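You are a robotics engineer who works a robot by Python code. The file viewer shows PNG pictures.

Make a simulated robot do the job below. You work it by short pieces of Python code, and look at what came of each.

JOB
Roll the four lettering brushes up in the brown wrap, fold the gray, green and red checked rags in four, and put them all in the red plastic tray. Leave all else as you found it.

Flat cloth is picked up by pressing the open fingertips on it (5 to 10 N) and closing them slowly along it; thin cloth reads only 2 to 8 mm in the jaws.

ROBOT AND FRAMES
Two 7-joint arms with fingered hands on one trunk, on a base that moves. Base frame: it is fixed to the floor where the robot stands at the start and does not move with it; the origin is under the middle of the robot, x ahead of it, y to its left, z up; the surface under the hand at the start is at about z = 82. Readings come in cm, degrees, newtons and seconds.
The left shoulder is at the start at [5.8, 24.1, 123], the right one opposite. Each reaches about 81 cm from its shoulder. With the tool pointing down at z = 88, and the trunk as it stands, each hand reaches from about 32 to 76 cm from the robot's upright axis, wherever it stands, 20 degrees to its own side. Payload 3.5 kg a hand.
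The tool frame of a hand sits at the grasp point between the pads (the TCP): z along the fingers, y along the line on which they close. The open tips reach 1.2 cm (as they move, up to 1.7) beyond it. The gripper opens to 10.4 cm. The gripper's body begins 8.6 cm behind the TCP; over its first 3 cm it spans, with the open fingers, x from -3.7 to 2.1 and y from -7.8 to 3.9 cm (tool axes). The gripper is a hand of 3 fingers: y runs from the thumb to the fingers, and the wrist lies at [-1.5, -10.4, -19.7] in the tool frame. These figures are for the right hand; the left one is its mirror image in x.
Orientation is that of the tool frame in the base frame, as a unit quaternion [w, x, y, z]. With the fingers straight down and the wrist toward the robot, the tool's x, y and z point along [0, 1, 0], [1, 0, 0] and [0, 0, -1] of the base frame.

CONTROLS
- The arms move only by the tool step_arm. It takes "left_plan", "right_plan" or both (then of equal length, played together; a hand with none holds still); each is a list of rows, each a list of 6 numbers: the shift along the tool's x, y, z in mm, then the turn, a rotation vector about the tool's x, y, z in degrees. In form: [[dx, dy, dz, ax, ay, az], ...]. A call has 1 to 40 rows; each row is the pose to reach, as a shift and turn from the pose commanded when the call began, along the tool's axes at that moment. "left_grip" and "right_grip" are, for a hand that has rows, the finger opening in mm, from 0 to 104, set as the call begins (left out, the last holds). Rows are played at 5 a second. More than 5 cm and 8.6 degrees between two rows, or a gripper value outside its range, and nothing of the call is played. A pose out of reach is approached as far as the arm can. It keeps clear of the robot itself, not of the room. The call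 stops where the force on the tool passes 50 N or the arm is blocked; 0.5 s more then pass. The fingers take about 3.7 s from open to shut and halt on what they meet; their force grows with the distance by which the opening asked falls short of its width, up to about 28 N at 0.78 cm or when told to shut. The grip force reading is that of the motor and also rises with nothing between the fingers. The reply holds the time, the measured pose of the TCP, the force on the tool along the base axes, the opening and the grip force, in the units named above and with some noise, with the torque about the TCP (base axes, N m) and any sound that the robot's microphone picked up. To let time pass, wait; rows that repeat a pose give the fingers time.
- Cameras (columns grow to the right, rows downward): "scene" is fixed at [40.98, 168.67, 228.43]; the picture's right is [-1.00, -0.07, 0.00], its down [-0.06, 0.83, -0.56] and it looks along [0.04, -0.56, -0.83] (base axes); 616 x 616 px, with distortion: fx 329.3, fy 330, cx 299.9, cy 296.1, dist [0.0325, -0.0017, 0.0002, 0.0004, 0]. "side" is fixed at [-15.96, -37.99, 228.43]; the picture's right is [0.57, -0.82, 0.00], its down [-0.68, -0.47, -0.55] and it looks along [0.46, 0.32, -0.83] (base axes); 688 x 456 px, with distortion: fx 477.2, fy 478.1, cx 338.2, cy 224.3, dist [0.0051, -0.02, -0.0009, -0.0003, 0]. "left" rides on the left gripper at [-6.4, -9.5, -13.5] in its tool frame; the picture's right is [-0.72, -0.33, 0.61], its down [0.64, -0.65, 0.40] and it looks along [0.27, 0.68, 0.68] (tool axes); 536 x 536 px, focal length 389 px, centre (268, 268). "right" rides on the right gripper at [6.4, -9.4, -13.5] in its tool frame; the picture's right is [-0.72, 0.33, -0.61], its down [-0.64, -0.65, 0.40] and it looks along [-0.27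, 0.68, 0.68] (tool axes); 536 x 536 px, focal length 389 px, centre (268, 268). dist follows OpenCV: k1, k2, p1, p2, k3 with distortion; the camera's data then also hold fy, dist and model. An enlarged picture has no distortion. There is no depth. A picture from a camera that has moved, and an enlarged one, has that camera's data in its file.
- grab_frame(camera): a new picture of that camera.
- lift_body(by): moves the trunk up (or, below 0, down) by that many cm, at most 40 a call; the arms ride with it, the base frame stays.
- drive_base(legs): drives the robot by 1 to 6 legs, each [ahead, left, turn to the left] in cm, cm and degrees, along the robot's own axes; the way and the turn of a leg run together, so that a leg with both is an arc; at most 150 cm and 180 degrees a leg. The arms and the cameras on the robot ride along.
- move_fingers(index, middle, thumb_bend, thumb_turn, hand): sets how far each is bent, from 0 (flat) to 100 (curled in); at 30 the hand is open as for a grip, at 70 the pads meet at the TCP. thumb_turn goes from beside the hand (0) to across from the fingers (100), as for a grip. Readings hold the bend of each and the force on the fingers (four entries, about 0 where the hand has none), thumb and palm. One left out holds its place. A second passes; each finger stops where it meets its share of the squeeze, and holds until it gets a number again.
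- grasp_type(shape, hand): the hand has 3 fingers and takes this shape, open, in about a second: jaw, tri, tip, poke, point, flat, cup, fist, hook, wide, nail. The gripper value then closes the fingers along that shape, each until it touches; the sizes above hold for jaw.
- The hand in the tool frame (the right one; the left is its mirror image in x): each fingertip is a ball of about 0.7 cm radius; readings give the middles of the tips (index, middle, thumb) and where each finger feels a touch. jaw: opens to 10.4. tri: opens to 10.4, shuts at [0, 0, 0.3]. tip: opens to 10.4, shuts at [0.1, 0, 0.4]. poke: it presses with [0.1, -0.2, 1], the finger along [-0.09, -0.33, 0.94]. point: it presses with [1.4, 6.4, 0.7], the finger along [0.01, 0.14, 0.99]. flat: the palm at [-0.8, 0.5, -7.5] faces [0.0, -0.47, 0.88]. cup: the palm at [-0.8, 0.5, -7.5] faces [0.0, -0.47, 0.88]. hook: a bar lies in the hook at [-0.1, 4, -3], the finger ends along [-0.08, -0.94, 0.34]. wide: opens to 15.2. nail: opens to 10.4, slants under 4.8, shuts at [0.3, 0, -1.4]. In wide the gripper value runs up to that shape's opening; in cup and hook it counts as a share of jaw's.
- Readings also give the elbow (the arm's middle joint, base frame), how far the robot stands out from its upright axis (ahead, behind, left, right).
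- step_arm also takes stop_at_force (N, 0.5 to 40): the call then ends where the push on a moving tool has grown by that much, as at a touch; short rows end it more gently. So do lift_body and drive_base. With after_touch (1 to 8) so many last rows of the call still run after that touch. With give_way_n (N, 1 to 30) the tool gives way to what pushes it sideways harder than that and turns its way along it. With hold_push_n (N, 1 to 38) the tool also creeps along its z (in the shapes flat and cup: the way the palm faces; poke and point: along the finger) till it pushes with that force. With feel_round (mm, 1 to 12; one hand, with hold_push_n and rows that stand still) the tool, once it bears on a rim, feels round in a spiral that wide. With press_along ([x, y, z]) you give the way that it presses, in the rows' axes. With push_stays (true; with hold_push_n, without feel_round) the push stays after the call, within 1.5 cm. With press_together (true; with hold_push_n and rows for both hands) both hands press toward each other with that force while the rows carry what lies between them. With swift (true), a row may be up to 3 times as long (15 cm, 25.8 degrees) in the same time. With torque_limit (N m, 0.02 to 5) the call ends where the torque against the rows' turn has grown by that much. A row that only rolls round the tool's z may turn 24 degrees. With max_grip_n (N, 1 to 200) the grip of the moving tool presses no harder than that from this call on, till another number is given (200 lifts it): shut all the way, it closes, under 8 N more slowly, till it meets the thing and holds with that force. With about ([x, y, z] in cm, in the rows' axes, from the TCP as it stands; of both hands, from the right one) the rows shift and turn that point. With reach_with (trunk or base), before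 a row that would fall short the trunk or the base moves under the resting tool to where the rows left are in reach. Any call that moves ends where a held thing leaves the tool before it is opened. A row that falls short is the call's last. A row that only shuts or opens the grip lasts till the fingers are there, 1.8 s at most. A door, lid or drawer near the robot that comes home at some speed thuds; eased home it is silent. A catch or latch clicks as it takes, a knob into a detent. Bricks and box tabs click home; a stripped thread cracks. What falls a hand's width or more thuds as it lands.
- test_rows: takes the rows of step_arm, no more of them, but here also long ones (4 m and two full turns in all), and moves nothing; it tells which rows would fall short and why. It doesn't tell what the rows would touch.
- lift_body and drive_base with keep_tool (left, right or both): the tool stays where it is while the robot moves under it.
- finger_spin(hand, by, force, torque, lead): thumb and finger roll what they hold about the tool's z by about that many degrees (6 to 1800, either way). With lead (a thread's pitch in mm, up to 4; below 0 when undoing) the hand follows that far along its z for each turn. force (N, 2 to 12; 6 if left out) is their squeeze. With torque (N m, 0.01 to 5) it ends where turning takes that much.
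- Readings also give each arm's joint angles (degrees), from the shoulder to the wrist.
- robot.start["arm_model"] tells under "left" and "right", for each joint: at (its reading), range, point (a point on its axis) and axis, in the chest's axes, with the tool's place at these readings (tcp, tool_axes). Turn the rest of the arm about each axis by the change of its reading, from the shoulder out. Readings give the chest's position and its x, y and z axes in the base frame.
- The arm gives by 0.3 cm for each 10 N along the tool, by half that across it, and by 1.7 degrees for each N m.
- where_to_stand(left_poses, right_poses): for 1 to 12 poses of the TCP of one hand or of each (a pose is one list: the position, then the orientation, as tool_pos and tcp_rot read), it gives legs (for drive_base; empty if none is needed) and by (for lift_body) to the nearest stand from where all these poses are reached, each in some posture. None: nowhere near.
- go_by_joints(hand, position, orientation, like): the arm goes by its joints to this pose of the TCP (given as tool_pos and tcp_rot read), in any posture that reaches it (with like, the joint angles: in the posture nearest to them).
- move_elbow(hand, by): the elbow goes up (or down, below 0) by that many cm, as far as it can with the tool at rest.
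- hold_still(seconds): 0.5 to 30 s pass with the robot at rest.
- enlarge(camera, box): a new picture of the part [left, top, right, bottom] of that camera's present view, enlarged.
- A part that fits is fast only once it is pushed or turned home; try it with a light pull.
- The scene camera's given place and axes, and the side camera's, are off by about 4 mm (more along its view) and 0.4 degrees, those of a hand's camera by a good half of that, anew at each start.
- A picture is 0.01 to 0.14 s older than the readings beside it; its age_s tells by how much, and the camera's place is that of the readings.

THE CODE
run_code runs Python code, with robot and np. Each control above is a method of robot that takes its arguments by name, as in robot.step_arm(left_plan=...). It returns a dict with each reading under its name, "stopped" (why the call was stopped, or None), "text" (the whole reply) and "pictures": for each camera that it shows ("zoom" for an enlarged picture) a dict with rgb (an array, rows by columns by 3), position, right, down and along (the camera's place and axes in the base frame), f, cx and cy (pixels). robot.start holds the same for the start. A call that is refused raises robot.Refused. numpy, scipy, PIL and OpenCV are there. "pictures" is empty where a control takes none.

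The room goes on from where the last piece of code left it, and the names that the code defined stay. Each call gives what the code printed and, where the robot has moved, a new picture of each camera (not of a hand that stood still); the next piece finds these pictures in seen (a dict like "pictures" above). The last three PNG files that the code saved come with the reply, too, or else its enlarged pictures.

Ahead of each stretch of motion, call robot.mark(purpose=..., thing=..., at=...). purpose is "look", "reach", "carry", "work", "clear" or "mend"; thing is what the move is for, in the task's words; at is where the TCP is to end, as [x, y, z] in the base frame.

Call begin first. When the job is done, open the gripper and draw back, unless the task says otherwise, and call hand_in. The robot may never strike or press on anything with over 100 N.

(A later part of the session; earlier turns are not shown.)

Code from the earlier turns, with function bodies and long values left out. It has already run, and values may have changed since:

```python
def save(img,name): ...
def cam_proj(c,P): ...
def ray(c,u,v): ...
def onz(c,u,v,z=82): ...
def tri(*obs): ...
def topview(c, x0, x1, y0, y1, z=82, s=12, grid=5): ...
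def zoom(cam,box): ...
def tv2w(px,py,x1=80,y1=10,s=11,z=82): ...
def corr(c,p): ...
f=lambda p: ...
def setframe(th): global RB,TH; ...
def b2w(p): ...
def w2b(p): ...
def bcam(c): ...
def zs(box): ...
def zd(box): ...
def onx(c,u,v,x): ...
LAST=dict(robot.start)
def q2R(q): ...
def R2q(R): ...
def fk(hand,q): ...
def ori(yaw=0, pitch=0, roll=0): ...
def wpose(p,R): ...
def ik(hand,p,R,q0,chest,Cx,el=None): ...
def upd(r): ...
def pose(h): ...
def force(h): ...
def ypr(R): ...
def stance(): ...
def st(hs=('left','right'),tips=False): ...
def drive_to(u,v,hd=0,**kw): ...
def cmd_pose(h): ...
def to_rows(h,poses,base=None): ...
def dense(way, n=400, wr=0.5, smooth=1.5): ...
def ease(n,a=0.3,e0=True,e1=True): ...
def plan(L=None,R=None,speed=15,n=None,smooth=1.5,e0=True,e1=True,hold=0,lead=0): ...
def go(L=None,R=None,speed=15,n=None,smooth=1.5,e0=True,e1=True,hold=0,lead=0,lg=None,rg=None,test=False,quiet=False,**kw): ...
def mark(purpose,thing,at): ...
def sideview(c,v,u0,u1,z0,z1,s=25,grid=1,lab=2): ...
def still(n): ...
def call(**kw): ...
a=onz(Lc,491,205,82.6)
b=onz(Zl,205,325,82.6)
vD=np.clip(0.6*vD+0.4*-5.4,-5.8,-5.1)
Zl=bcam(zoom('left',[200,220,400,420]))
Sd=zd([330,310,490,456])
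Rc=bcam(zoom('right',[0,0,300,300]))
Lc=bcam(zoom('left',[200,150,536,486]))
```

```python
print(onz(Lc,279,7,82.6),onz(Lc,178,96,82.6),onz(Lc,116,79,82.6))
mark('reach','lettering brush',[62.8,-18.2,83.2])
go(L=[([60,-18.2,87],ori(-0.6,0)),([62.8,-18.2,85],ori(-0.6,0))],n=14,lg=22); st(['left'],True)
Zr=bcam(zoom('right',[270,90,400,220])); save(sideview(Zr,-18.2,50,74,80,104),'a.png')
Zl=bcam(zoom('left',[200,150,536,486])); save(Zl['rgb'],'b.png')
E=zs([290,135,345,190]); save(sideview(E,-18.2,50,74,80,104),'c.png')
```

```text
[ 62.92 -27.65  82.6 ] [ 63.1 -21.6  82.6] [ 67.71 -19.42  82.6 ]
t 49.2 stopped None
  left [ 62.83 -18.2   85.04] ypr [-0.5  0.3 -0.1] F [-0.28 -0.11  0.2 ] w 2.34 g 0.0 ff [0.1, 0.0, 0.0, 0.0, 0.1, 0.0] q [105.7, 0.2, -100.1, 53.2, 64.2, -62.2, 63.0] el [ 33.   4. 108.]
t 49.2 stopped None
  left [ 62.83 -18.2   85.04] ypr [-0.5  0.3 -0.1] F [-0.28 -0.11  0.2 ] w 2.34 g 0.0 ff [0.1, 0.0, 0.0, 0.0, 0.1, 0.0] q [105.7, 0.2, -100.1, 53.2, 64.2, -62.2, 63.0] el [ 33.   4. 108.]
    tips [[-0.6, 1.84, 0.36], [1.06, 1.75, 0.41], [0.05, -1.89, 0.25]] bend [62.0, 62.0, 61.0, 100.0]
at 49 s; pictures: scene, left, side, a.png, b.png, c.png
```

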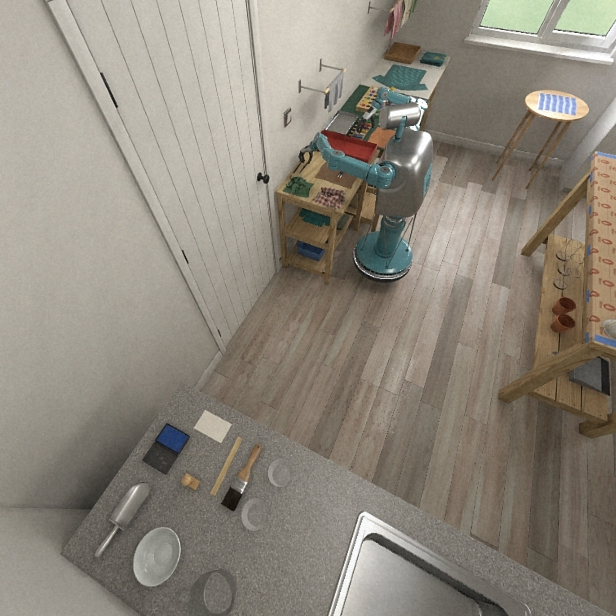

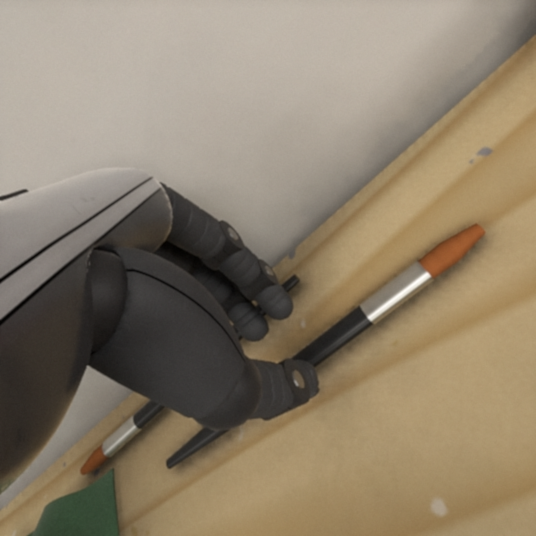

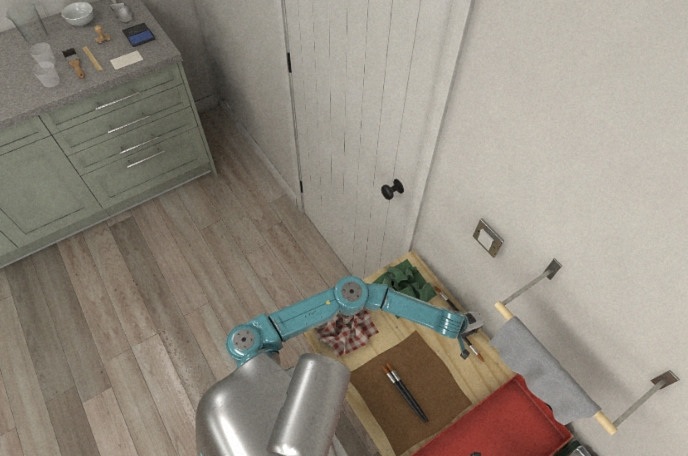

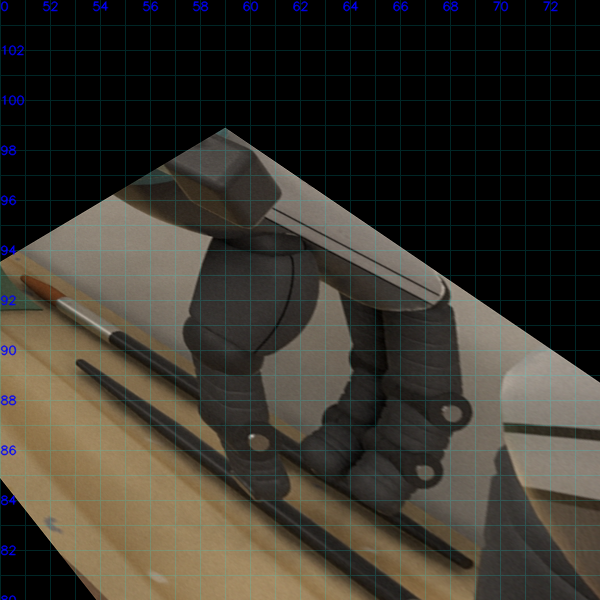

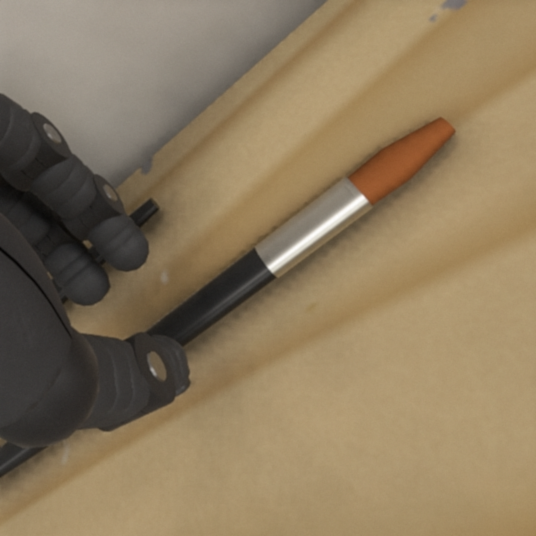

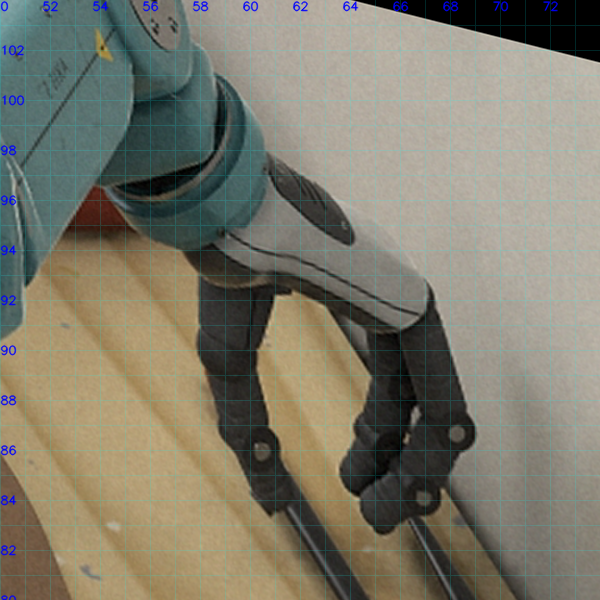

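```python
Lc=bcam(seen['left'])
print(onz(Zl,448,124,82.6),onz(Zl,266,262,82.6),onz(Lc,168,464,82.6),'A',onz(Zl,155,205,82.6),onz(Lc,83,471,82.6))
mark('reach','lettering brush',[62.85,-18.2,83.1])
go(L=[([62.85,-18.2,82.6],ori(-0.6,1))],n=6,stop_at_force=3); st(['left'],True)
Zt=bcam(zoom('left',[200,240,400,440])); save(Zt['rgb'],'a.png')
```

```text
[ 62.77 -27.75  82.6 ] [ 62.88 -21.63  82.6 ] [63.2  -7.37 82.6 ] A [ 67.4  -19.55  82.6 ] [66.95  0.78 82.6 ]
t 50.9 stopped stopped in row 6 (left hand): the force on the tool changed by as much as was asked; the commanded pose now lies on the row's line, as far along as the tool got
  left [ 62.77 -18.21  83.25] ypr [-0.5  0.6  0. ] F [-0.33  0.3   0.6 ] w 2.34 g 0.0 ff [0.0, 0.0, 0.0, 0.1, 0.6, 0.1] q [103.7, 0.0, -100.6, 53.2, 62.1, -61.0, 64.3] el [ 33.   4. 107.]
t 50.9 stopped stopped in row 6 (left hand): the force on the tool changed by as much as was asked; the commanded pose now lies on the row's line, as far along as the tool got
  left [ 62.77 -18.21  83.25] ypr [-0.5  0.6  0. ] F [-0.33  0.3   0.6 ] w 2.34 g 0.0 ff [0.0, 0.0, 0.0, 0.1, 0.6, 0.1] q [103.7, 0.0, -100.6, 53.2, 62.1, -61.0, 64.3] el [ 33.   4. 107.]
    tips [[-0.6, 1.84, 0.36], [1.06, 1.75, 0.41], [0.05, -1.89, 0.25]] bend [62.0, 62.0, 61.0, 100.0]
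at 51 s; pictures: scene, left, side, a.png
```

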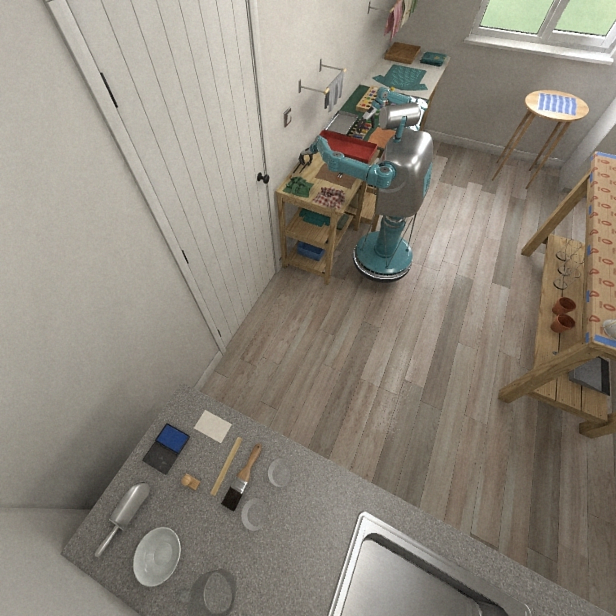

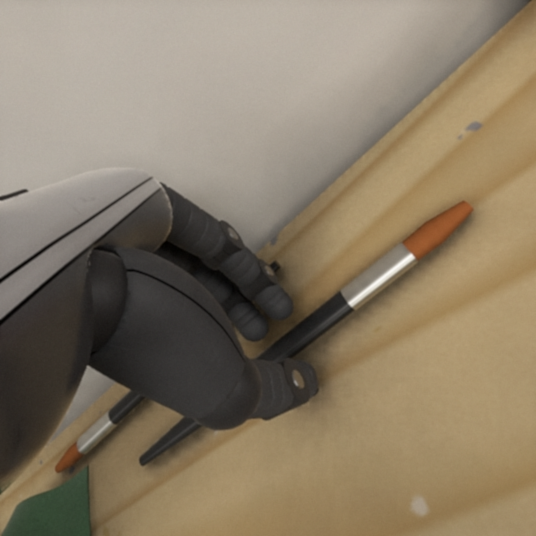

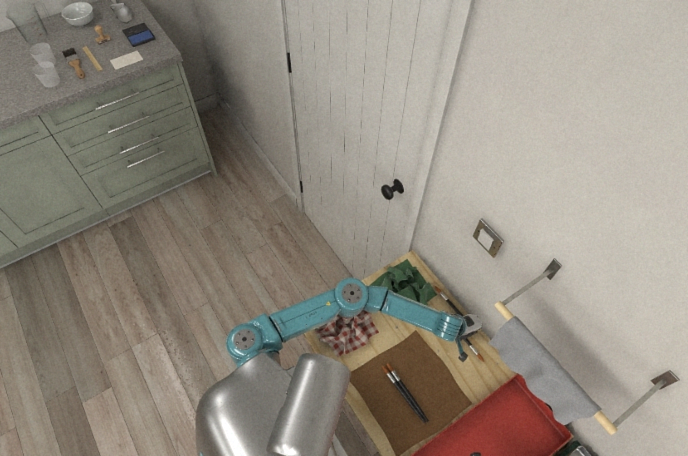

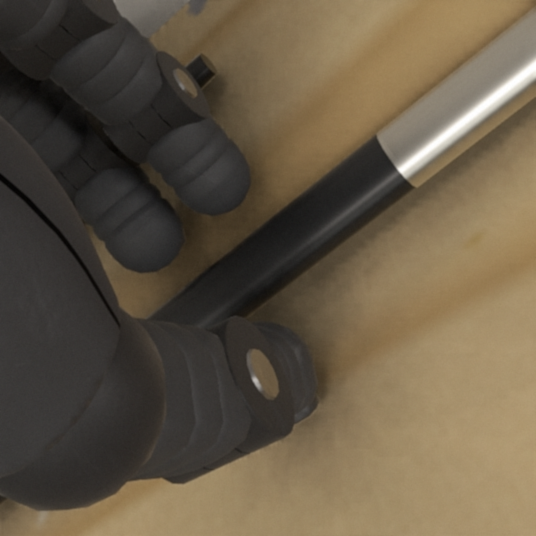

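```python
call(left_plan=still(4),left_grip=0,max_grip_n=6,hold_push_n=4)
if LAST['left_width']>0.4:
    mark('carry','lettering brush',[34.5,-22,84.6])
    p,R=pose('left'); r=go(L=[(p+[-0.5,0,3.5],R),([40,-21.5,87.5],ori(0)),([34.5,-22,86],ori(0))],speed=16); st(['left'],True)
Rc=bcam(zoom('right',[0,0,300,300])); save(Rc['rgb'],'a.png')
Sd=zd([330,310,490,456]); save(topview(Sd,18,58,-40,4,z=82.6,s=20,grid=2),'b.png')
```

```text
t 53.4 stopped None
  left [ 62.79 -18.2   83.36] ypr [-0.7  0.7 -0. ] F [-1.04 -0.09  4.8 ] w 0.38 g 4.6 ff [1.7, 3.5, 0.0, 0.0, 6.1, 0.0] q [103.7, 0.1, -100.5, 53.1, 62.0, -61.0, 64.2] el [ 33.   4. 107.]
    tips [[-0.6, 0.79, 0.3], [1.08, 0.93, 0.52], [0.01, -1.07, 0.26]] bend [70.0, 68.0, 69.0, 100.0]
at 53 s; pictures: scene, left, side, a.png, b.png
```

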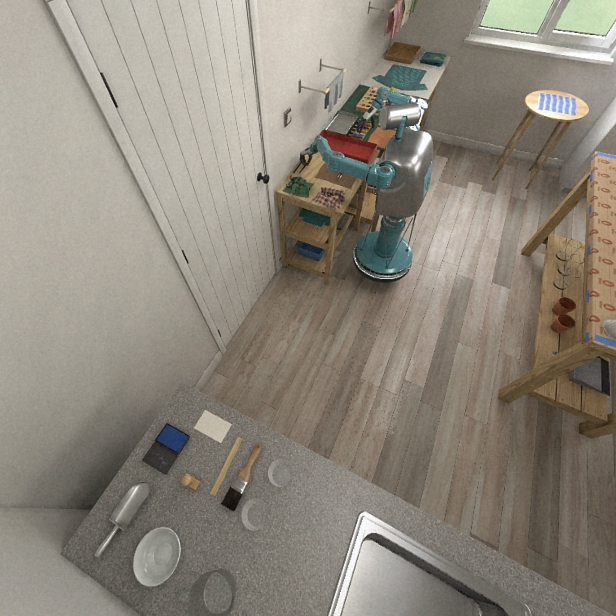

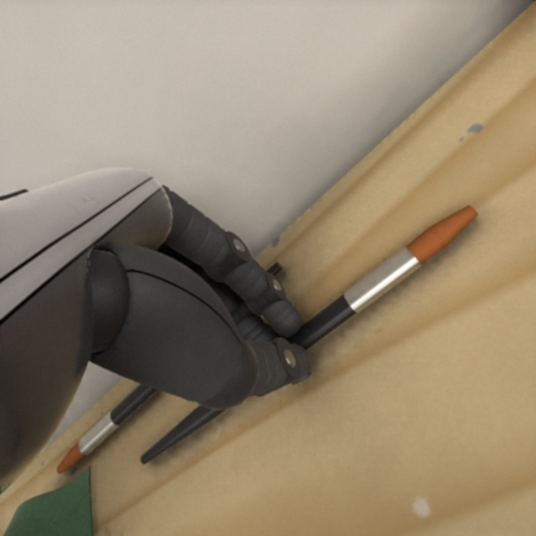

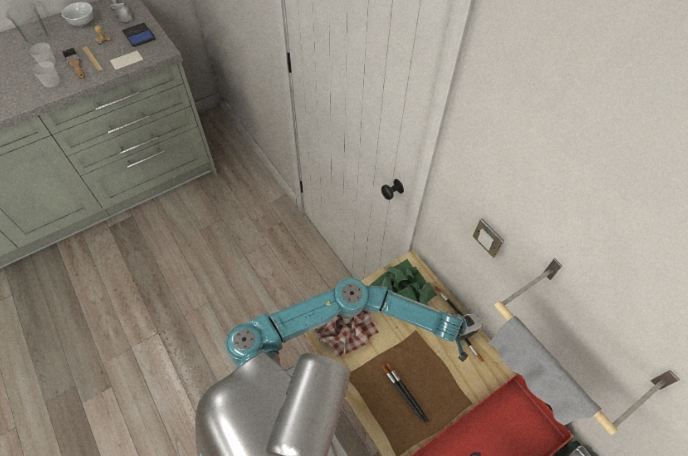

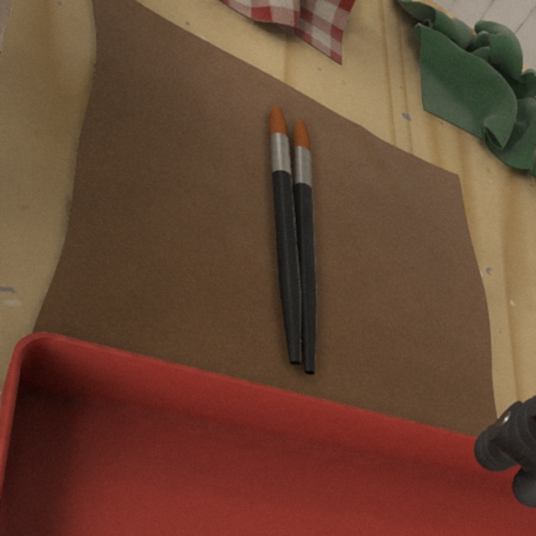

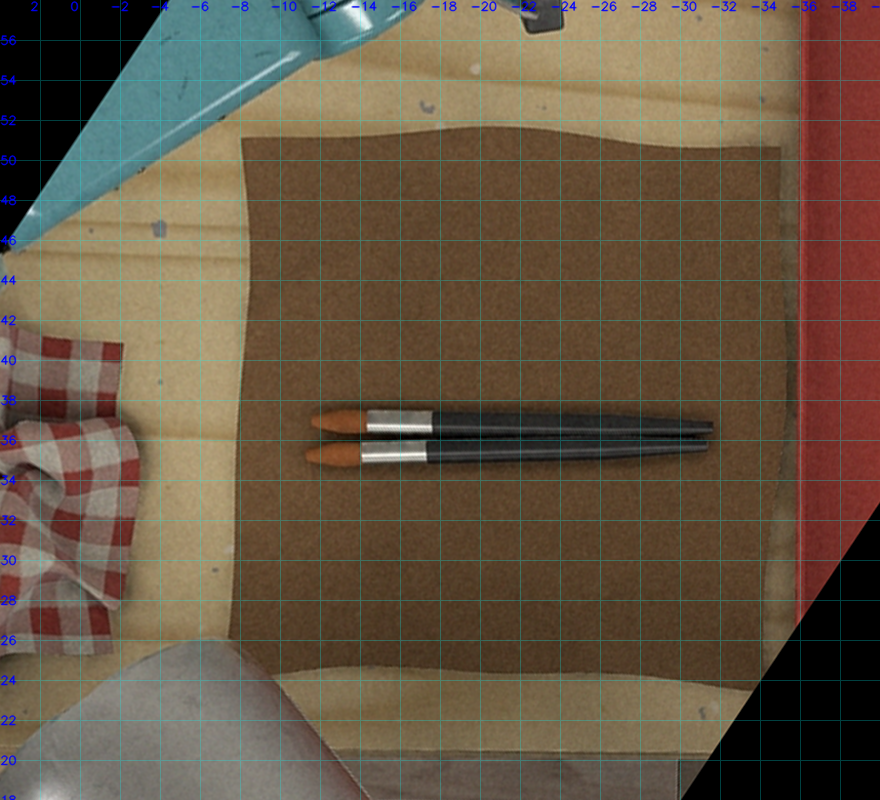

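```python
mark('carry','lettering brush',[34.3,-22,84.9])
p,R=pose('left'); r=go(L=[(p+[-0.3,0,2.0],R)],n=3,e1=False); st(['left'],True)
if r['stopped'] is None and LAST['left_width']>0.2 and LAST['left_finger forces'][4]>2:
    r=go(L=[([58,-19,86.5],ori(0)),([38,-22,86.8],ori(0.5)),([34.3,-22,85.8],ori(0.5))],speed=15); st(['left'],True)
Rc=bcam(zoom('right',[0,0,300,300])); save(Rc['rgb'],'a.png')
Sd=zd([330,310,490,456]); save(topview(Sd,18,58,-40,4,z=82.6,s=20,grid=2),'b.png')
```

```text
t 54.4 stopped stopped in row 3 (left hand): the held thing left the tool; the commanded pose is now the measured one
  left [ 62.49 -18.23  85.13] ypr [-0.5  0.6  0. ] F [-0.17  0.15  0.  ] w 0.0 g 0.5 ff [0.1, 0.0, 0.0, 0.0, 0.0, 0.1] q [105.4, 1.0, -99.3, 55.4, 62.5, -63.1, 64.3] el [ 33.   4. 108.]
t 54.4 stopped stopped in row 3 (left hand): the held thing left the tool; the commanded pose is now the measured one
  left [ 62.49 -18.23  85.13] ypr [-0.5  0.6  0. ] F [-0.17  0.15  0.  ] w 0.0 g 0.5 ff [0.1, 0.0, 0.0, 0.0, 0.0, 0.1] q [105.4, 1.0, -99.3, 55.4, 62.5, -63.1, 64.3] el [ 33.   4. 108.]
    tips [[-0.59, 0.73, 0.4], [1.06, 0.48, 0.37], [-0.06, -0.55, 0.29]] bend [70.0, 71.0, 70.0, 100.0]
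at 54 s; pictures: scene, left, side, a.png, b.png
```

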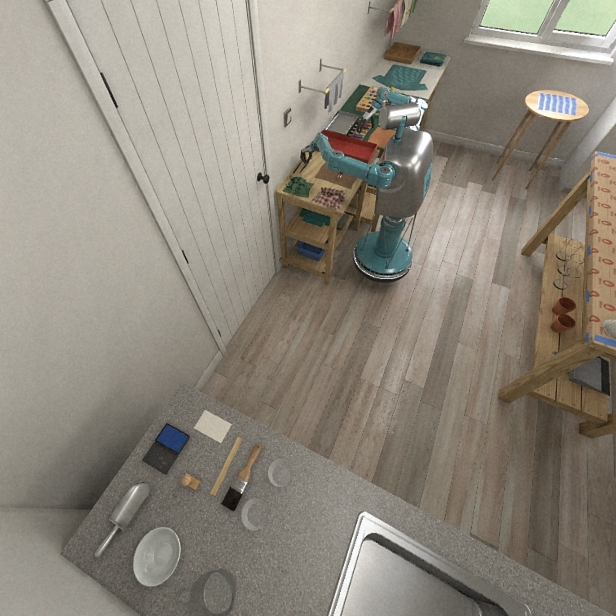

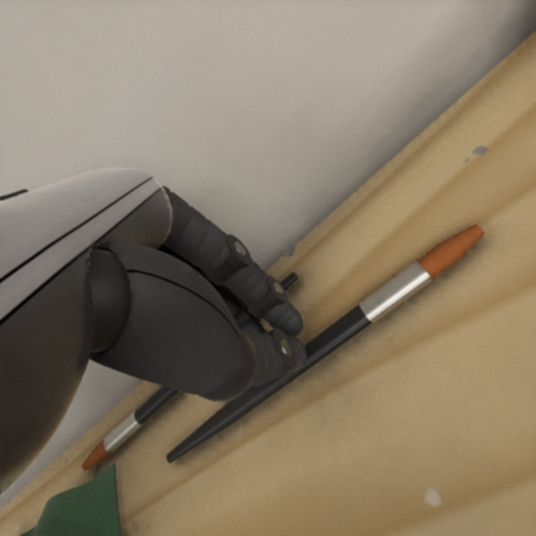

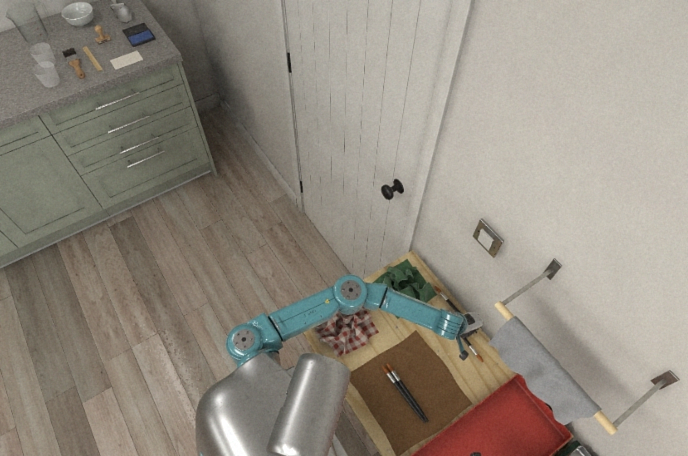

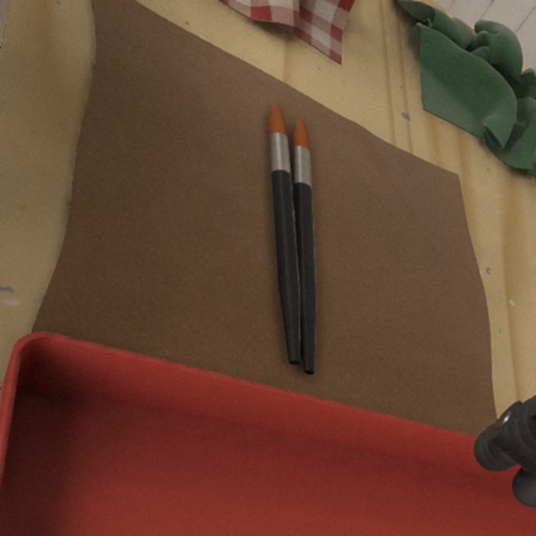

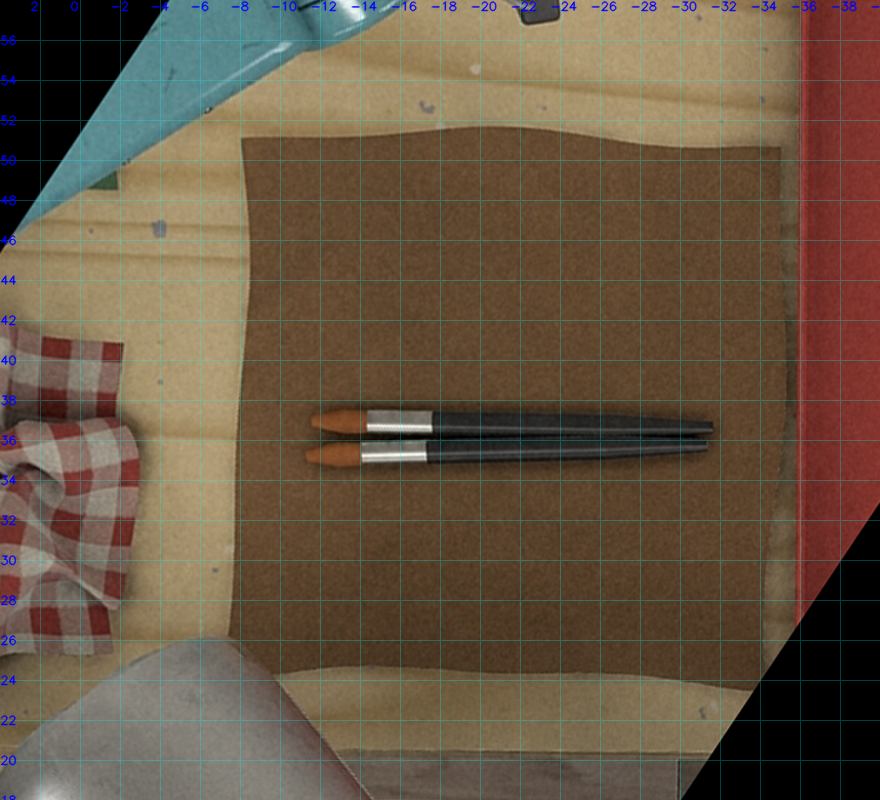

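```python
mark('mend','lettering brush',[62.9,-20.7,81.4])
go(L=[([62.3,-20.7,86],ori(-0.8,0))],speed=10)
r=upd(robot.grasp_type(shape='nail',hand='left'))
go(L=[([62.6,-20.7,85.5],ori(-0.8,0)),([62.85,-20.7,83.4],ori(-0.8,0))],n=14,lg=22); st(['left'],True)
Zt=bcam(zoom('left',[200,150,536,486])); save(Zt['rgb'],'a.png')
```

```text
t 55.3 stopped None
  left [ 62.29 -20.66  86.01] ypr [-0.9  0.1 -0.2] F [ 0.19  0.07 -0.1 ] w 0.0 g 3.0 ff [0.1, 0.0, 0.1, 0.0, 0.1, 0.0] q [103.8, -3.7, -94.3, 49.5, 60.7, -65.5, 61.0] el [ 33.   2. 107.]
t 60.9 stopped None
  left [ 62.88 -20.69  83.41] ypr [-0.9 -0.1  0.2] F [-0.33  0.3   0.4 ] w 2.24 g 0.1 ff [0.0, 0.0, 0.0, 0.0, 0.1, 0.1] q [100.9, -5.9, -94.8, 44.4, 59.4, -62.8, 59.3] el [ 33.   1. 106.]
t 60.9 stopped None
  left [ 62.88 -20.69  83.41] ypr [-0.9 -0.1  0.2] F [-0.33  0.3   0.4 ] w 2.24 g 0.1 ff [0.0, 0.0, 0.0, 0.0, 0.1, 0.1] q [100.9, -5.9, -94.8, 44.4, 59.4, -62.8, 59.3] el [ 33.   1. 106.]
    tips [[-0.3, 1.79, -1.38], [0.85, -0.39, -4.74], [-0.22, -1.93, -1.52]] bend [72.0, 93.0, 50.0, 100.0]
at 61 s; pictures: scene, left, side, a.png
```

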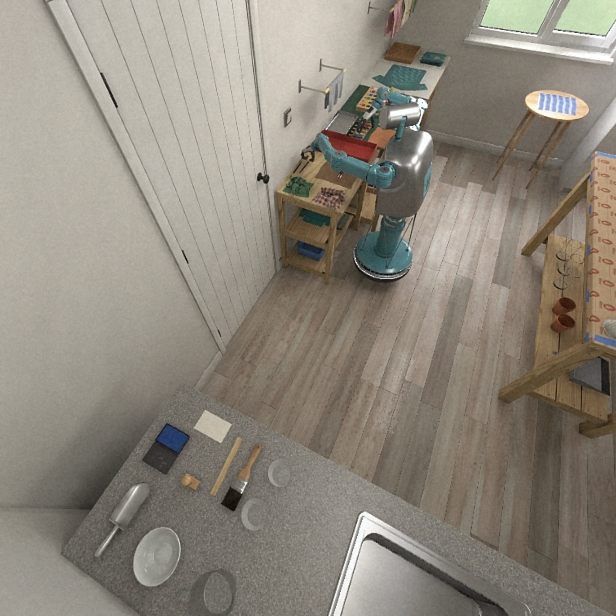

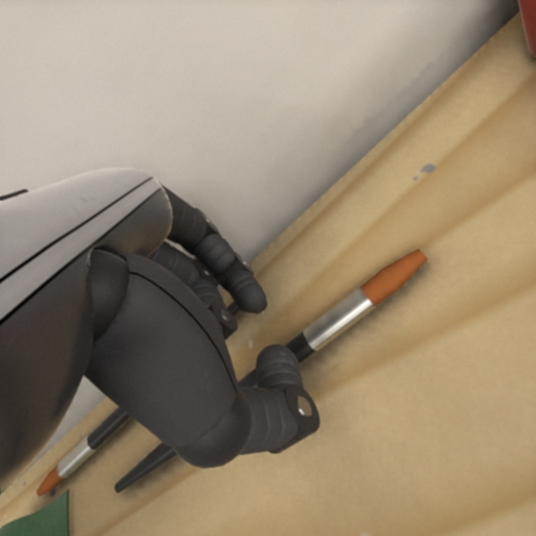

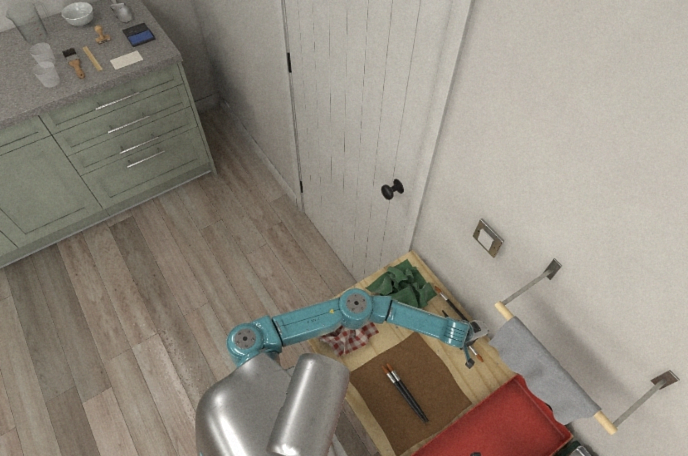

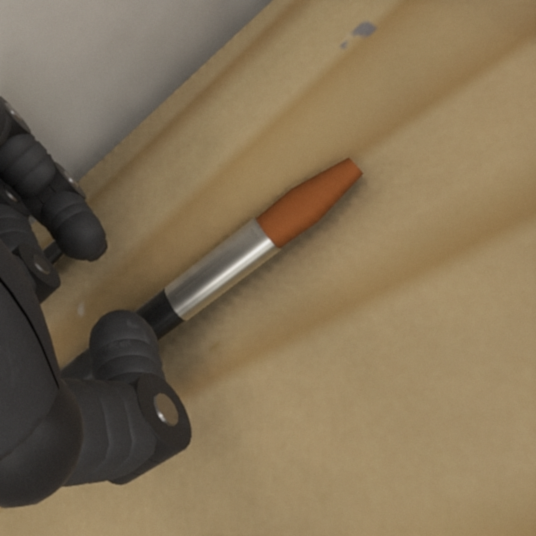

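```python
b=onz(Zt,175,304,82.6); print(b,onz(Zt,355,166,82.6))
uB=float(np.clip(b[0]-0.1,62.3,63.0))
go(L=[([uB,-20.7,80.8],ori(-0.8,0))],n=6,stop_at_force=3); st(['left'],True)
if pose('left')[0][2]<81.6:
    call(left_plan=still(4),left_grip=0,max_grip_n=6,hold_push_n=3)
    if LAST['left_width']>0.4:
        mark('carry','lettering brush',[34.4,-24.4,83.1])
        p,R=pose('left'); r=go(L=[(p+[-0.3,0,3.5],R),([56,-21.5,86],ori(0)),([38,-24.4,86],ori(0.5)),([34.4,-24.4,84.5],ori(0.5))],speed=14); st(['left'],True)
Rc=bcam(zoom('right',[0,0,300,300])); save(Rc['rgb'],'a.png')
Sd=zd([330,310,490,456]); save(topview(Sd,18,58,-40,4,z=82.6,s=20,grid=2),'b.png')
```

```text
[ 62.69 -21.56  82.6 ] [ 62.48 -27.68  82.6 ]
t 62.8 stopped stopped in row 6 (left hand): the force on the tool changed by as much as was asked; the commanded pose now lies on the row's line, as far along as the tool got
  left [ 62.63 -20.78  81.35] ypr [-0.5  0.1  0.1] F [-0.37 -0.15  2.5 ] w 2.14 g 0.1 ff [2.9, 0.0, 0.1, 0.0, 0.0, 0.0] q [97.9, -6.1, -92.9, 44.4, 55.2, -62.6, 60.5] el [ 33.   1. 104.]
t 62.8 stopped stopped in row 6 (left hand): the force on the tool changed by as much as was asked; the commanded pose now lies on the row's line, as far along as the tool got
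  left [ 62.63 -20.78  81.35] ypr [-0.5  0.1  0.1] F [-0.37 -0.15  2.5 ] w 2.14 g 0.1 ff [2.9, 0.0, 0.1, 0.0, 0.0, 0.0] q [97.9, -6.1, -92.9, 44.4, 55.2, -62.6, 60.5] el [ 33.   1. 104.]
    tips [[-0.25, 1.78, -1.42], [0.85, -0.39, -4.74], [-0.22, -1.93, -1.52]] bend [72.0, 93.0, 50.0, 100.0]
t 64.9 stopped None
  left [ 62.68 -20.75  81.29] ypr [-0.4 -0.   0.2] F [0.15 0.17 4.3 ] w 0.74 g 5.7 ff [7.6, 0.1, 0.0, 0.0, 4.9, 0.0] q [97.8, -6.1, -92.9, 44.3, 55.2, -62.5, 60.5] el [ 33.   1. 104.]
    tips [[-0.39, 0.91, -1.42], [0.79, -0.3, -5.69], [-0.26, -1.31, -1.59]] bend [75.0, 99.0, 50.0, 100.0]
t 68.6 stopped None
  left [ 34.35 -24.34  84.33] ypr [ 0.2 -0.1 -0.2] F [ 0.11 -0.28 -0.2 ] w 0.67 g 5.8 ff [4.4, 0.1, 0.0, 0.0, 3.9, 0.1] q [100.8, -0.4, -94.6, 114.1, 51.2, -102.6, 112.6] el [ 33.   4. 106.]
t 68.6 stopped None
  left [ 34.35 -24.34  84.33] ypr [ 0.2 -0.1 -0.2] F [ 0.11 -0.28 -0.2 ] w 0.67 g 5.8 ff [4.4, 0.1, 0.0, 0.0, 3.9, 0.1] q [100.8, -0.4, -94.6, 114.1, 51.2, -102.6, 112.6] el [ 33.   4. 106.]
    tips [[-0.39, 0.91, -1.42], [0.8, -0.2, -5.88], [-0.16, -1.24, -1.6]] bend [75.0, 100.0, 50.0, 100.0]
at 69 s; pictures: scene, left, side, a.png, b.png
```

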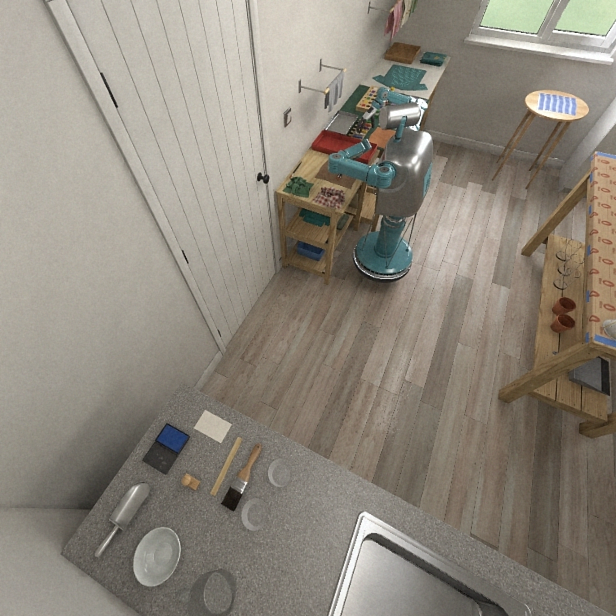

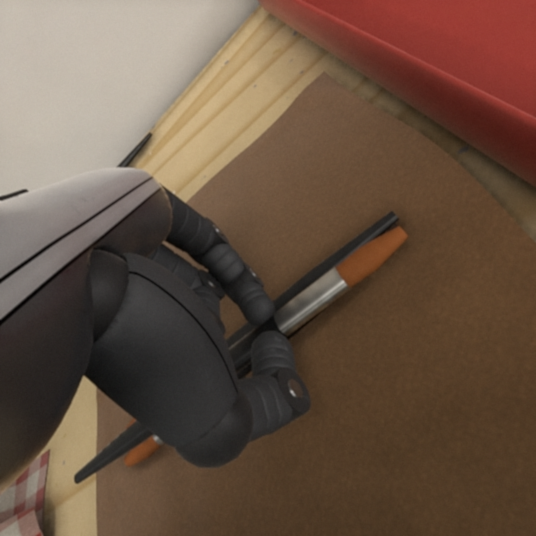

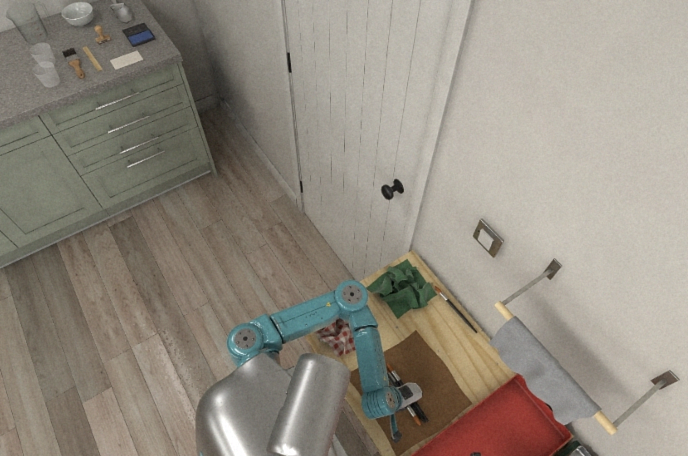

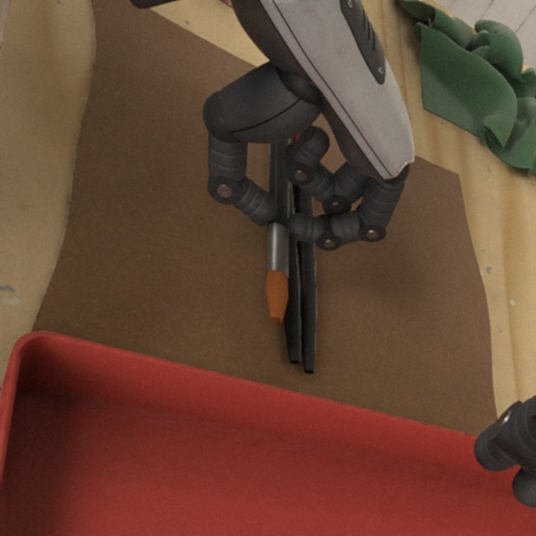

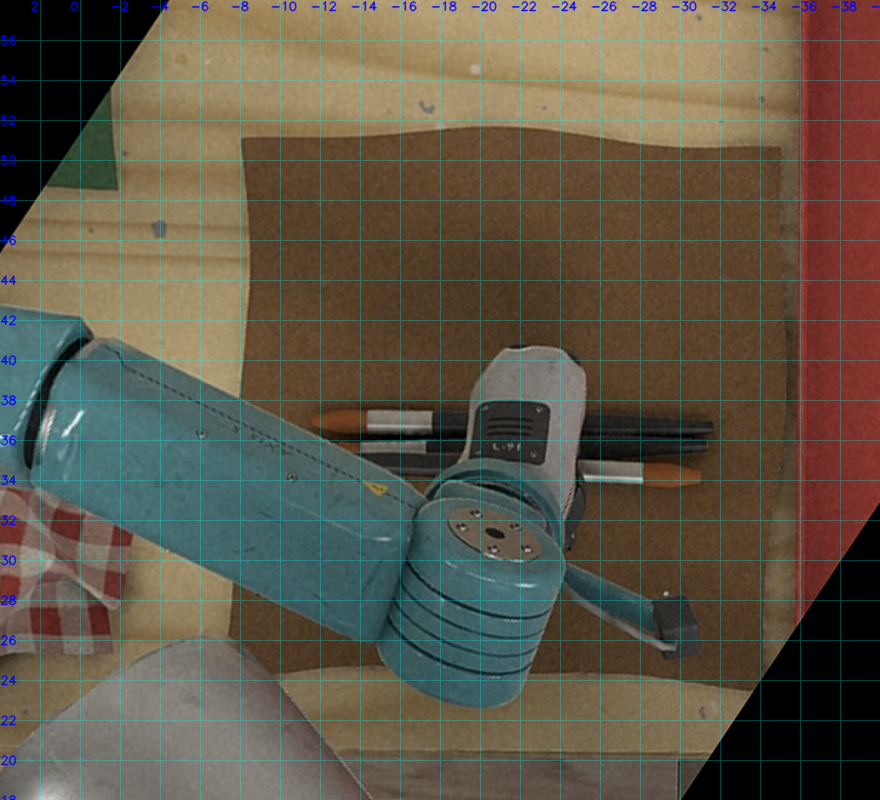

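```python
go(L=[([34.75,-24.5,83.05],ori(3.5))],speed=6)
call(left_plan=still(2),left_grip=16)
mark('reach','lettering brush',[68.6,-9.3,83.2])
go(L=[([35,-24,87],ori(2)),([56,-11,89],ori(0,22))],speed=18)
r=upd(robot.grasp_type(shape='poke',hand='left')); st(['left'],True)
go(L=[([66,-9.3,86],ori(0,25))],speed=14)
Rc=bcam(zoom('right',[0,0,300,300])); save(Rc['rgb'],'a.png')
E=zs([285,135,340,190]); save(sideview(E,-9.3,50,74,80,104),'b.png')
Zt=bcam(zoom('left',[100,150,436,486])); save(Zt['rgb'],'c.png')
```

```text
t 69.4 stopped None
  left [ 34.77 -24.45  82.97] ypr [3.5 0.2 0. ] F [-0.07  0.19  0.2 ] w 0.67 g 5.6 ff [4.4, 0.0, 0.0, 0.0, 3.9, 0.0] q [99.2, -1.8, -96.1, 111.7, 49.8, -103.7, 115.3] el [ 33.   3. 105.]
t 70.6 stopped None
  left [ 34.78 -24.44  82.99] ypr [ 3.5  0.2 -0.1] F [ 0.04 -0.09  0.3 ] w 1.57 g 0.1 ff [0.1, 0.0, 0.0, 0.1, 0.0, 0.1] q [99.2, -1.8, -96.0, 111.7, 49.7, -103.7, 115.2] el [ 33.   3. 105.]
    tips [[-0.33, 1.48, -1.39], [0.88, -0.41, -4.89], [-0.26, -1.61, -1.51]] bend [73.0, 95.0, 50.0, 100.0]
t 73.3 stopped None
  left [ 55.95 -10.91  89.09] ypr [ 0.1 22.   0.3] F [-0.33  0.3   0.8 ] w 1.57 g 0.1 ff [0.0, 0.1, 0.1, 0.0, 0.0, 0.0] q [108.5, 25.2, -103.0, 106.2, 30.0, -76.8, 95.7] el [ 32.  17. 109.]
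t 74.9 stopped None
  left [ 55.92 -10.95  89.1 ] ypr [ 0.2 22.1  0.3] F [-0.59 -0.13  0.8 ] w 0.0 g 0.1 ff [0.0, 0.0, 0.0, 0.0, 0.0, 0.0] q [108.5, 25.2, -103.1, 106.3, 29.9, -76.9, 95.8] el [ 32.  17. 109.]
    tips [[-0.25, 0.38, 0.44], [0.83, -0.29, -4.11], [-1.19, 0.07, -3.83]] bend [69.0, 89.0, 100.0, 91.0]
t 76.5 stopped None
  left [66.03 -9.3  85.97] ypr [-0.  24.7 -0. ] F [-0.65 -0.26  1.2 ] w 0.0 g 0.0 ff [0.1, 0.0, 0.0, 0.0, 0.0, 0.0] q [103.7, 20.2, -104.5, 80.6, 26.2, -57.7, 90.1] el [ 33.  14. 106.]
at 77 s; pictures: scene, left, side, a.png, b.png, c.png
```

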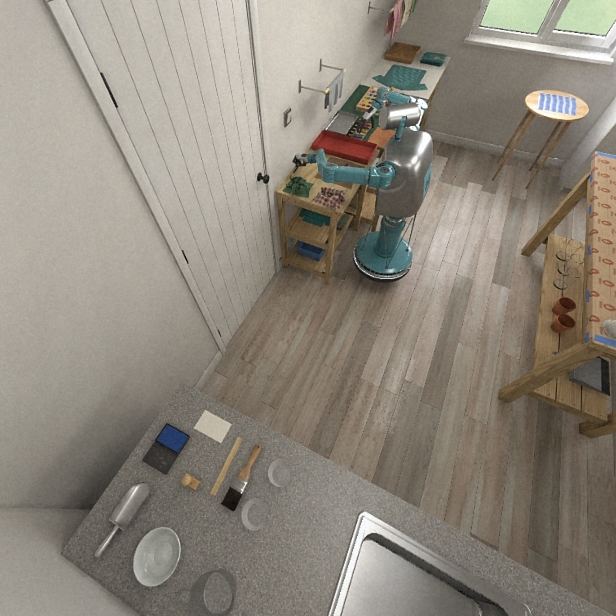

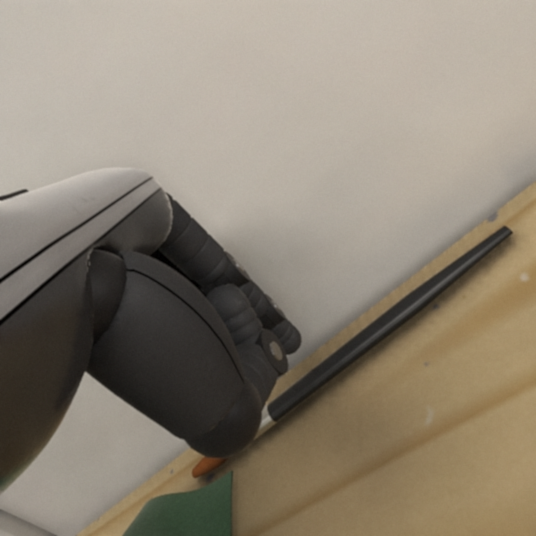

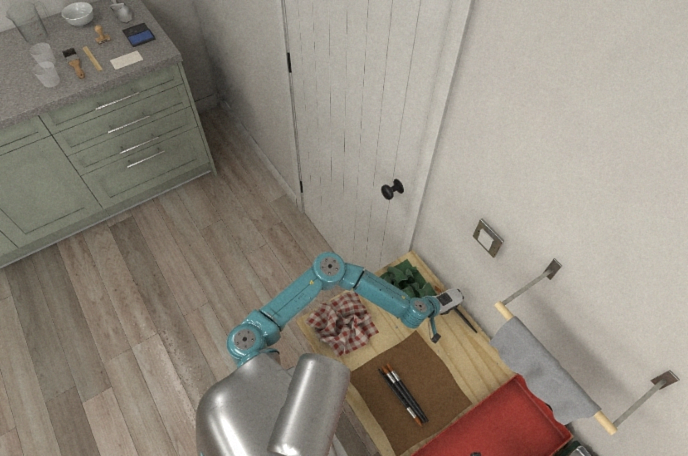

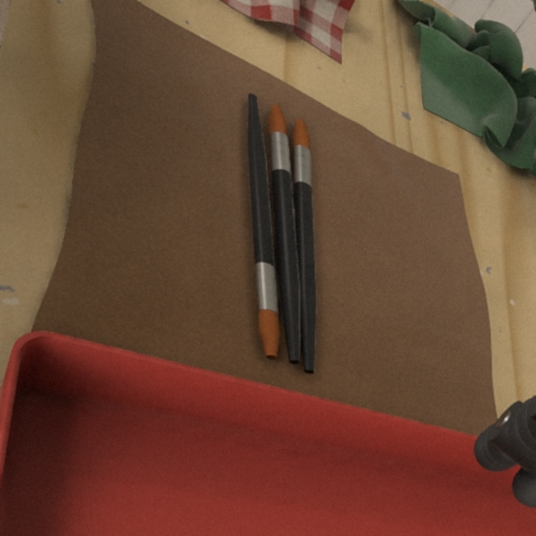

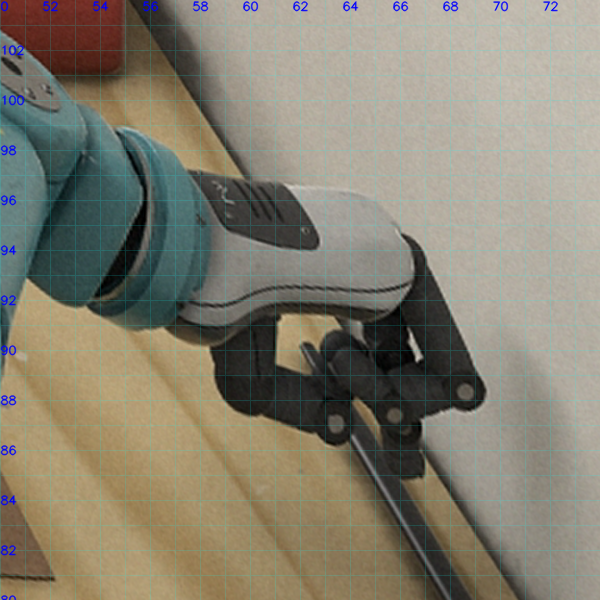

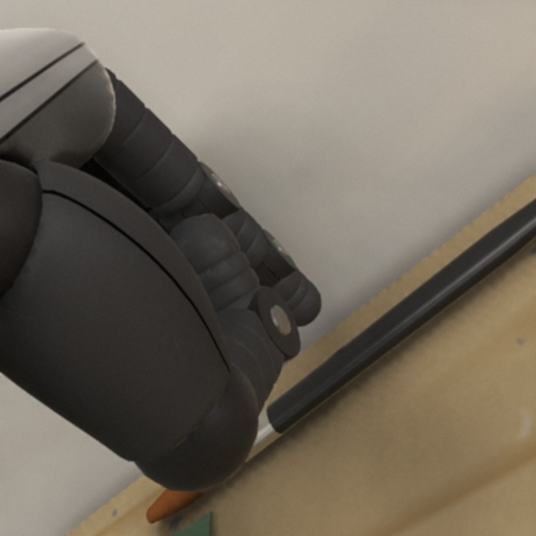

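```python
Lc=bcam(seen['left']); a=onz(Lc,508,231,82.6); b=onz(Lc,272,412,82.6); print(a,b,onz(Lc,194,474,82.6))
uA=float(b[0]+(a[0]-b[0])*(-9.5-b[1])/(a[1]-b[1])); print(uA)
uA=min(uA,67.3); uT=uA+1.5-0.53
r=go(L=[([uT,-9.3,84.8],ori(0,25)),([uT,-9.3,83.25],ori(0,25))],speed=5,smooth=0.5,stop_at_force=4)
if r['stopped'] is None:
    mark('work','lettering brush',[uT-3.3,-10.3,83.25])
    go(L=[([uT-3.3,-10.3,83.25],ori(0,25))],n=6)
Zt=bcam(zoom('left',[100,100,536,536])); save(Zt['rgb'],'c.png')
```

```text
[ 67.39 -19.68  82.6 ] [67.16 -5.43 82.6 ] [66.91  0.68 82.6 ]
67.2255317462928
t 78.5 stopped None
  left [68.14 -9.37 83.29] ypr [-0.1 25.2  0.2] F [-0.56 -0.22  1.1 ] w 0.0 g 0.1 ff [0.1, 0.0, 0.0, 0.0, 0.1, 0.0] q [99.7, 16.8, -104.3, 71.6, 23.5, -52.7, 89.7] el [ 33.  13. 104.]
t 80.1 stopped None
  left [ 64.92 -10.34  83.24] ypr [ 0.  25.2 -0.4] F [-0.61  0.19  1.1 ] w 0.0 g 0.1 ff [0.0, 0.0, 0.0, 0.1, 0.0, 0.1] q [99.9, 19.1, -104.8, 81.2, 21.1, -59.1, 94.0] el [ 33.  14. 105.]
at 80 s; pictures: scene, left, side, c.png
```

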